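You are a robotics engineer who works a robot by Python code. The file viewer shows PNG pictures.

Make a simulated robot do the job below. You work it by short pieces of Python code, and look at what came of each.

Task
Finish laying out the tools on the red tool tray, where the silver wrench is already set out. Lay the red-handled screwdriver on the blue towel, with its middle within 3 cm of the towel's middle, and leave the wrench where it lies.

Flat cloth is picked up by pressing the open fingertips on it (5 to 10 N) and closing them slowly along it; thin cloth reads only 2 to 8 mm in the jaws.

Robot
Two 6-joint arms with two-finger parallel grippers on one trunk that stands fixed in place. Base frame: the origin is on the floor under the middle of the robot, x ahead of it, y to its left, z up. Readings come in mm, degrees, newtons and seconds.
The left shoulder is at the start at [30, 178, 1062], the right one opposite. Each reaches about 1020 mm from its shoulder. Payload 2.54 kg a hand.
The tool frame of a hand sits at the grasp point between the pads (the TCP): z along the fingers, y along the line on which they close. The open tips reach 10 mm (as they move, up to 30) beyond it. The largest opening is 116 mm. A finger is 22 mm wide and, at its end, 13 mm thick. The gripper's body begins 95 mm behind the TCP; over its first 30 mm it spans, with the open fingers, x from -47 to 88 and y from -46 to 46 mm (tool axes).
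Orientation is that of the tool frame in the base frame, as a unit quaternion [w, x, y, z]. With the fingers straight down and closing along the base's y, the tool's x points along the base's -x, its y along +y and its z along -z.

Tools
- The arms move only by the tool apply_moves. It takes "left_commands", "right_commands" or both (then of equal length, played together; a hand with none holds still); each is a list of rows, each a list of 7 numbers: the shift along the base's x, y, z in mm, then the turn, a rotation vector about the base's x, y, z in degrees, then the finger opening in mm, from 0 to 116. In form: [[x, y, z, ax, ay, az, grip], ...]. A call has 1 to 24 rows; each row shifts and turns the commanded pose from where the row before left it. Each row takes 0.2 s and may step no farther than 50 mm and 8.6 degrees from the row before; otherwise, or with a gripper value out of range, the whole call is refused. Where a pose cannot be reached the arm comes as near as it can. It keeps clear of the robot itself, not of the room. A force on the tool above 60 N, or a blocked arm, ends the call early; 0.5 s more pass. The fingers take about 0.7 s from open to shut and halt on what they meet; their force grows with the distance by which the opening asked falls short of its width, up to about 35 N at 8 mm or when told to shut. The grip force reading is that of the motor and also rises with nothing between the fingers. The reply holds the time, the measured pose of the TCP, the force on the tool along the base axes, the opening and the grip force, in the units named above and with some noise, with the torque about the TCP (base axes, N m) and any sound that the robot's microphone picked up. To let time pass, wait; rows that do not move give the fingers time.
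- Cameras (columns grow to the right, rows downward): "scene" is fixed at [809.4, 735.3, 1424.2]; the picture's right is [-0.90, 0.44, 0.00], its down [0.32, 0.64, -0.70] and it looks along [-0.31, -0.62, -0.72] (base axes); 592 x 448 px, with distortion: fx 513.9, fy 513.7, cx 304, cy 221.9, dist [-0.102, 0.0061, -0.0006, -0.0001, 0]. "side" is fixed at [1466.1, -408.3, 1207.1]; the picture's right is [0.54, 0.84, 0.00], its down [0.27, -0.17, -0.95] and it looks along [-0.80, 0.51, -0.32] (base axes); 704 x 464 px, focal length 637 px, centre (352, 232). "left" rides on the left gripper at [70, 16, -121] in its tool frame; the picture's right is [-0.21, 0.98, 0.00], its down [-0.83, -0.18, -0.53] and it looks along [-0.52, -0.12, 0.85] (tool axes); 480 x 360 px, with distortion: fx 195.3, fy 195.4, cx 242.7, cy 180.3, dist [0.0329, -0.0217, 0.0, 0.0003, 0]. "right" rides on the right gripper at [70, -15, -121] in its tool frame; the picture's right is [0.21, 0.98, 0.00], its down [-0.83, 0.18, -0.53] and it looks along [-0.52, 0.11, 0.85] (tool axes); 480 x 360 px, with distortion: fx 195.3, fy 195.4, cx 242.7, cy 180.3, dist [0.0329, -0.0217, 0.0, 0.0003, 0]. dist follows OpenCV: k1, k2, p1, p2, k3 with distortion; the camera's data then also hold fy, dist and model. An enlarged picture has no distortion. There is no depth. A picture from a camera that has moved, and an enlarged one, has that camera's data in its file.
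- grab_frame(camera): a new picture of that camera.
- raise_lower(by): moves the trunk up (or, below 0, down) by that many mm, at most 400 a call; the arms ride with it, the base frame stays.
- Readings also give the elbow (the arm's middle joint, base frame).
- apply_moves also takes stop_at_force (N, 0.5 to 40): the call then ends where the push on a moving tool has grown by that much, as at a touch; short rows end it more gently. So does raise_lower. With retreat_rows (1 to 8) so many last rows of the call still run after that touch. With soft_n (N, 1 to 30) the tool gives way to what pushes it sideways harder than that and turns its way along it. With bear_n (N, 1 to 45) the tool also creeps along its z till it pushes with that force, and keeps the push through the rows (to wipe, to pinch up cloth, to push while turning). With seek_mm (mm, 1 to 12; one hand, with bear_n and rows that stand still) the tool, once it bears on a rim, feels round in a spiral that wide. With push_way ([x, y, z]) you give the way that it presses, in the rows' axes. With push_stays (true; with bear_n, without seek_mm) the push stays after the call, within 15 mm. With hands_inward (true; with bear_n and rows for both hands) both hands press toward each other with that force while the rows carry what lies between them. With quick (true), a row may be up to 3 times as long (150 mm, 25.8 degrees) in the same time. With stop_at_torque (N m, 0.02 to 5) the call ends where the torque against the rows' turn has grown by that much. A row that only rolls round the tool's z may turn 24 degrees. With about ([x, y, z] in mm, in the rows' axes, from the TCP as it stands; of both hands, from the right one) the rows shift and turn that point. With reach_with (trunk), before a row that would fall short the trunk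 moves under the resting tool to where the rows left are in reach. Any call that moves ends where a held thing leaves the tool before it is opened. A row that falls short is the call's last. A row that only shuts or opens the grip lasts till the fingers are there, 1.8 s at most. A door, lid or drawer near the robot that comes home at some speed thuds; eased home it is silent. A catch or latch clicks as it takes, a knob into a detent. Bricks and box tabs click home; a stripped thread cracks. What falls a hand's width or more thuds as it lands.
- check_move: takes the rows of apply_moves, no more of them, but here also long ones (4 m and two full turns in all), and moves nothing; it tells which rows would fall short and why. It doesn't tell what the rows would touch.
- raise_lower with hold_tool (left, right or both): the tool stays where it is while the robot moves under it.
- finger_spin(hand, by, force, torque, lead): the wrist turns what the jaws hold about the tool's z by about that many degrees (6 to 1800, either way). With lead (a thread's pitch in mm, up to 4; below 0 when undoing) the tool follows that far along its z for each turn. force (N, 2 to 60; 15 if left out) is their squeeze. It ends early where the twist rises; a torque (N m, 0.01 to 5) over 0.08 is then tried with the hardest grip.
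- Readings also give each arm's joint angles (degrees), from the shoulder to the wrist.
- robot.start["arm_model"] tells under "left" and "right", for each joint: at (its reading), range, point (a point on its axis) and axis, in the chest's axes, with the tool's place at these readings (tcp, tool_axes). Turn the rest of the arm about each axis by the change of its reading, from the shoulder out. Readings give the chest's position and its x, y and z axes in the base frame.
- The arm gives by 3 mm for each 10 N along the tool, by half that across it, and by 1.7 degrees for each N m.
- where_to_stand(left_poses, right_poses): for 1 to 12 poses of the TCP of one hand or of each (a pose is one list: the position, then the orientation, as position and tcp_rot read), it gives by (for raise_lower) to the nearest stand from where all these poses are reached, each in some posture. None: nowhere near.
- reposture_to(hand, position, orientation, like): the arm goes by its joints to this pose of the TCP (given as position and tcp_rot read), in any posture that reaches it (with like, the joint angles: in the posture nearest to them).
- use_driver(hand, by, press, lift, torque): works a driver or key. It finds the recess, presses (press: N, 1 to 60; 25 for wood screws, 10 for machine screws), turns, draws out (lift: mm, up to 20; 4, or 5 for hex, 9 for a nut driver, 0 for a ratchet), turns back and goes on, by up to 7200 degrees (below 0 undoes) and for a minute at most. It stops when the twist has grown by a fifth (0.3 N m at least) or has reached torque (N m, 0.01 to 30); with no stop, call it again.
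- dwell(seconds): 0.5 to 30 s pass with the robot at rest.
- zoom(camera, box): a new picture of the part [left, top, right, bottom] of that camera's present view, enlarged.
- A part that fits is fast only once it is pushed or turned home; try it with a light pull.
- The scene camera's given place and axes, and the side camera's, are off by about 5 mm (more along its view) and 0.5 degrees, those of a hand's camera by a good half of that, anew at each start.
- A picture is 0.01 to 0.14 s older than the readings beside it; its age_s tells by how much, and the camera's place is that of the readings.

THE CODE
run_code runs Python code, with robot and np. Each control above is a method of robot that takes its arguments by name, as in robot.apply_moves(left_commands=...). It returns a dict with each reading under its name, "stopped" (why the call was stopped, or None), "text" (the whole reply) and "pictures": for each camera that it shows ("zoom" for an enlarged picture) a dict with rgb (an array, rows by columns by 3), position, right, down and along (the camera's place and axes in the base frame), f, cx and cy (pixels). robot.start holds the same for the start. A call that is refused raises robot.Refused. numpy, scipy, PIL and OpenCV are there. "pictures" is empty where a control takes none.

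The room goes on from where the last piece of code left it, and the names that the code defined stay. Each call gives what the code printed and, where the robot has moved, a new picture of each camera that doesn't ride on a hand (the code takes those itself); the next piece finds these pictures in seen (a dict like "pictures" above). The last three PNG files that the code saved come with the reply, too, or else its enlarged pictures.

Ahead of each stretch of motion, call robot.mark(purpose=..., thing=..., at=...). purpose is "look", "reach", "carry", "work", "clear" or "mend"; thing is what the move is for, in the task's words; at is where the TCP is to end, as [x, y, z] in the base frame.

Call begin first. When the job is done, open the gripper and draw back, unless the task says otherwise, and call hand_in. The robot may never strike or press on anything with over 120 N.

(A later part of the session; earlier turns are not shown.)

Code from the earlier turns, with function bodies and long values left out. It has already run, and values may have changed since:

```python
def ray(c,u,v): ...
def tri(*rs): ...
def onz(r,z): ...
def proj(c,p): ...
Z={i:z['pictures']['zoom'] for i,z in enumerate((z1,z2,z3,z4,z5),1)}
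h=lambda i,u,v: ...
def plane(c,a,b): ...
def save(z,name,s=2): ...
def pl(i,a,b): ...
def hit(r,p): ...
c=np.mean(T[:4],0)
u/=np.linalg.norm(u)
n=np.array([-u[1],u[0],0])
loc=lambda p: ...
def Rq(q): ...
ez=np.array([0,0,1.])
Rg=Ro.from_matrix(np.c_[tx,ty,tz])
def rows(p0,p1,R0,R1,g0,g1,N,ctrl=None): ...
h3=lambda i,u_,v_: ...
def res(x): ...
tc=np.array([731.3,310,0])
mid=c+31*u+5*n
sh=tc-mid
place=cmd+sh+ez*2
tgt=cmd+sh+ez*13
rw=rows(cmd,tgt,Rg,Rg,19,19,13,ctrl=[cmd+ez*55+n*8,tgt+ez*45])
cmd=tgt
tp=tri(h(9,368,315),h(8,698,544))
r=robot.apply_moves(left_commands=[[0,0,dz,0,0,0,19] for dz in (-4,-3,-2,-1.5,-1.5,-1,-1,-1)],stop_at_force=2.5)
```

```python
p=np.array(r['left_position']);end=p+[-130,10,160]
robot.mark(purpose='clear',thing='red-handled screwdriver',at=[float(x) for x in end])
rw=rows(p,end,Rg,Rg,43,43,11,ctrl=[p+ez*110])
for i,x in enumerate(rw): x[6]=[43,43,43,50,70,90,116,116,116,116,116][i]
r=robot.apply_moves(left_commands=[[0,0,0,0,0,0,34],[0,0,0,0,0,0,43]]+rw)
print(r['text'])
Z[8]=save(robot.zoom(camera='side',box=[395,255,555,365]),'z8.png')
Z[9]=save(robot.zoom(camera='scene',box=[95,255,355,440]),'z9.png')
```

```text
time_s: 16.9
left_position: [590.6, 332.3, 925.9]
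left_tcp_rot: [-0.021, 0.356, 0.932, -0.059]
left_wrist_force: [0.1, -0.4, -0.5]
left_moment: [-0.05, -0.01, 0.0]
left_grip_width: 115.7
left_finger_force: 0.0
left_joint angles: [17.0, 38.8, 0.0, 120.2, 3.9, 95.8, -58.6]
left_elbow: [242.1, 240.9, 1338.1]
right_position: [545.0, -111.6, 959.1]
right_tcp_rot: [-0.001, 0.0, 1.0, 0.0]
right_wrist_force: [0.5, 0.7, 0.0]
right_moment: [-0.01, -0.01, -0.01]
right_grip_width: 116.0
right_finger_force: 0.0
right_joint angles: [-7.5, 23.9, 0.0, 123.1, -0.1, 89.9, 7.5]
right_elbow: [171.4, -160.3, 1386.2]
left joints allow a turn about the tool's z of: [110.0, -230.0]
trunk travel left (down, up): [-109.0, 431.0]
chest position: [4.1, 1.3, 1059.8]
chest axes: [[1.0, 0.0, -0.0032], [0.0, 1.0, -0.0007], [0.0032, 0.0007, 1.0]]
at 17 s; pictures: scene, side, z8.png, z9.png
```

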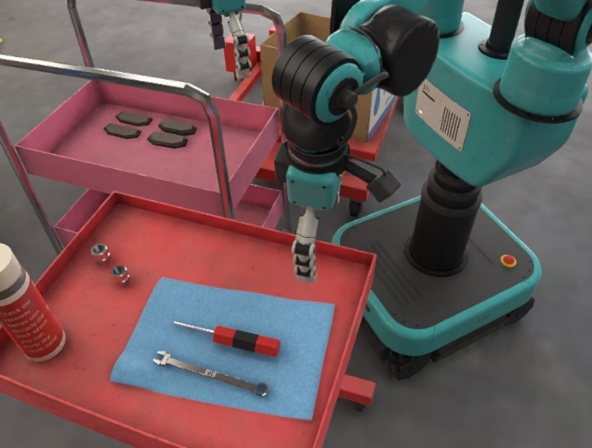

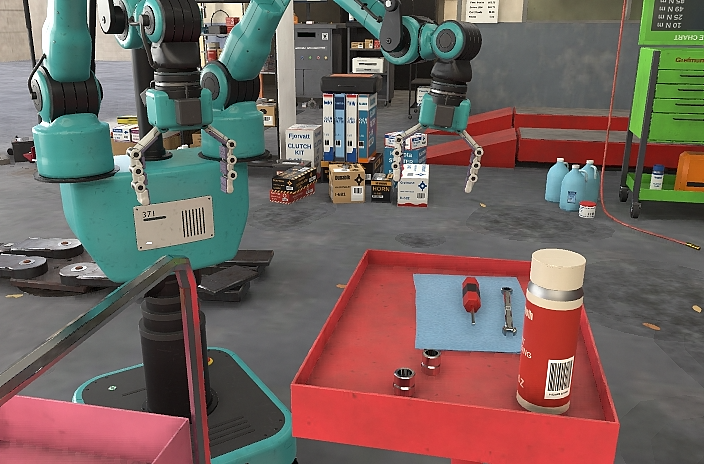

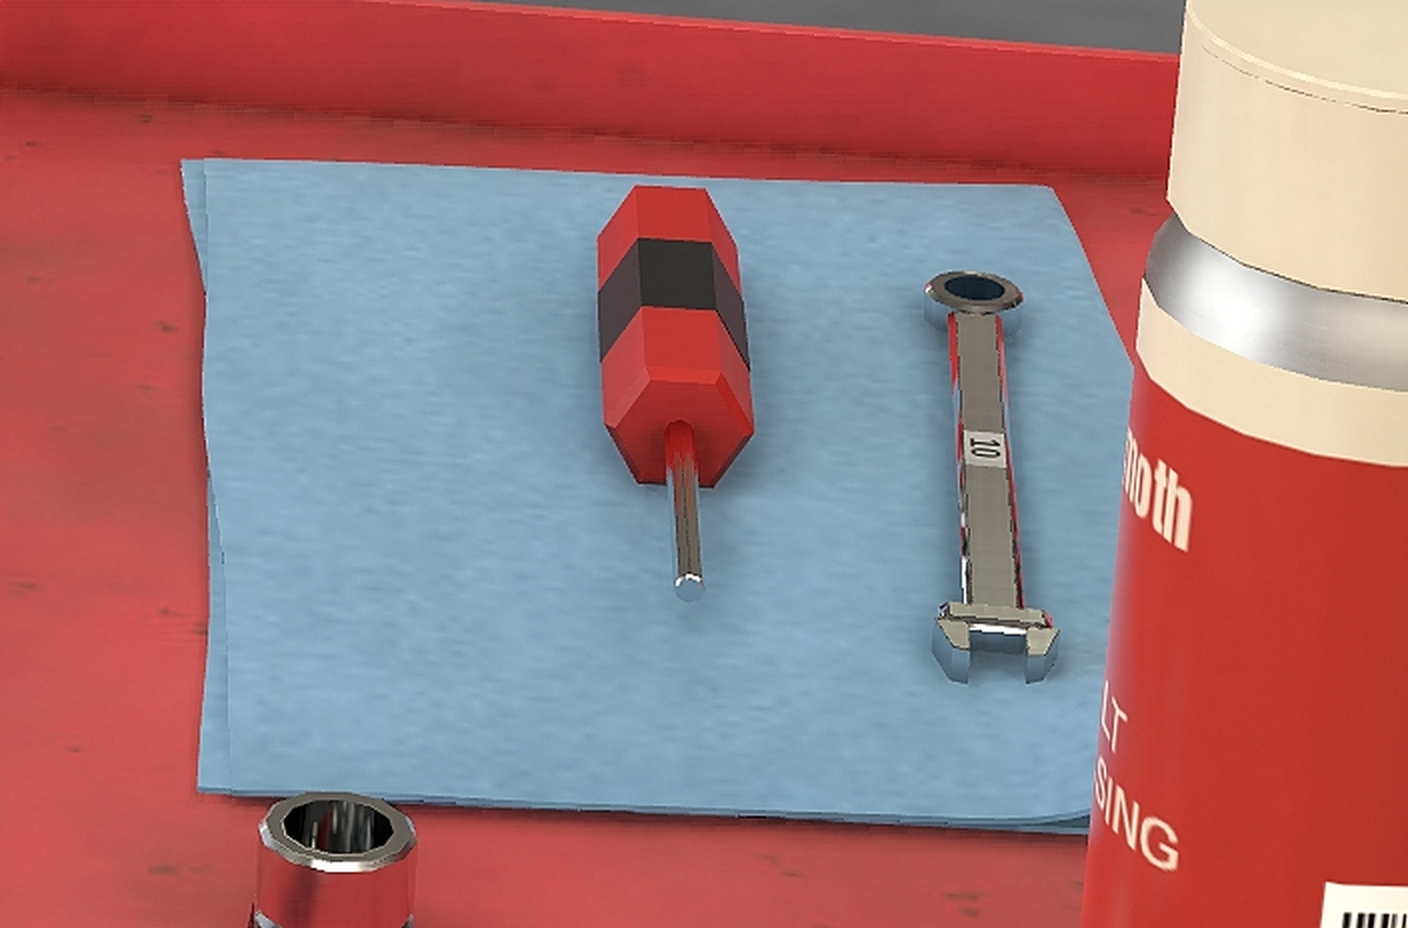

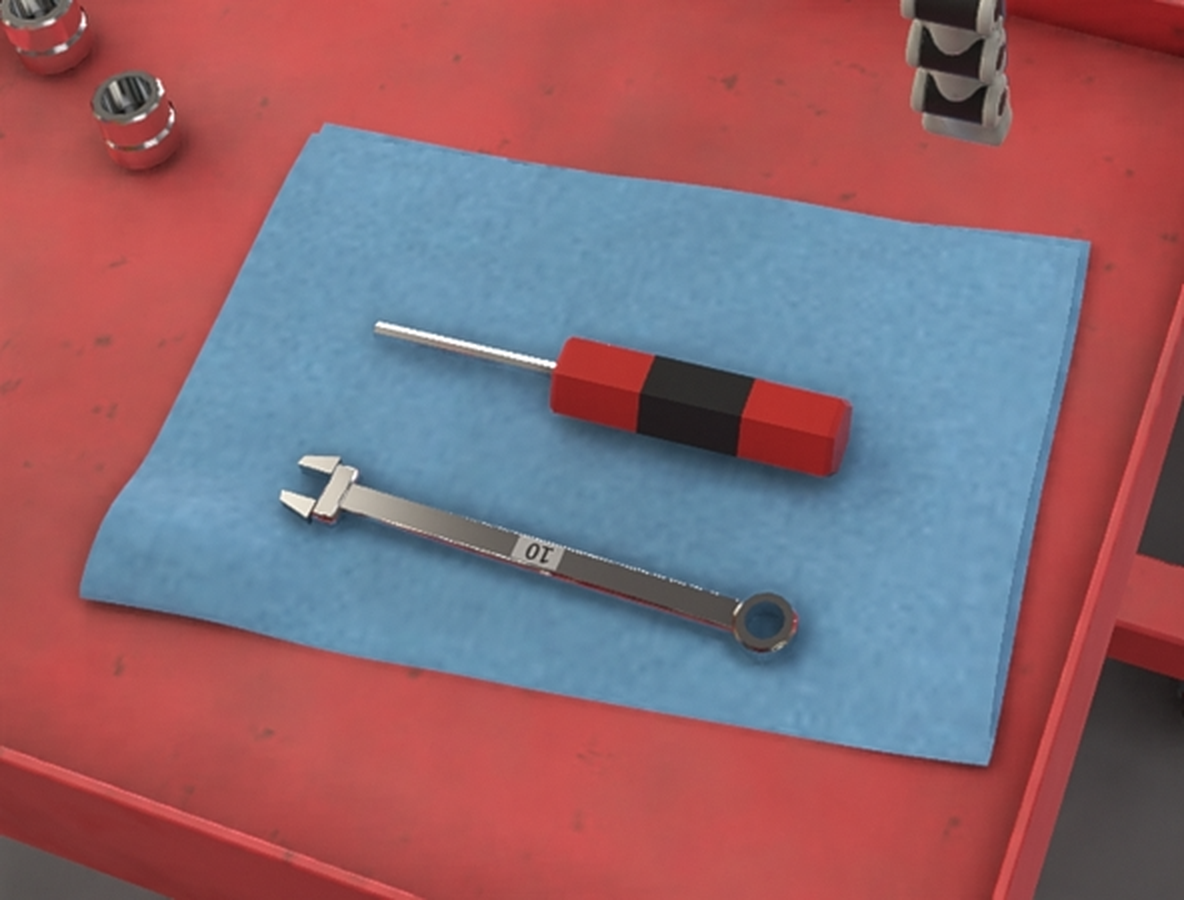

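```python
tp=tri(h(9,376,329),h(8,689,587))[0]
bc=(tri(h(9,655,355),h(8,640,305))[0]+tri(h(9,743,416),h(8,712,242))[0])/2
ax=(tp-bc)[:2];ax/=np.linalg.norm(ax);m=tp[:2]-86.4*ax
tw=(tri(h(9,325,123),h(8,198,792))[0]+tri(h(9,989,766),h(8,1052,186))[0])[:2]/2
print(m,tw,np.linalg.norm(m-tw),tp,tri(h(9,765,620),h(8,974,288)))
```

```text
[733.523488   307.96135462] [731.3  310.85] 3.6452943692819773 [798.4 250.9 741.6] (array([717.8, 409.4, 735.7]), [3.6, 3.6])
at 17 s; pictures: none, as the robot has not moved
```

Request:
hand_in()

```text
Handed in.
```

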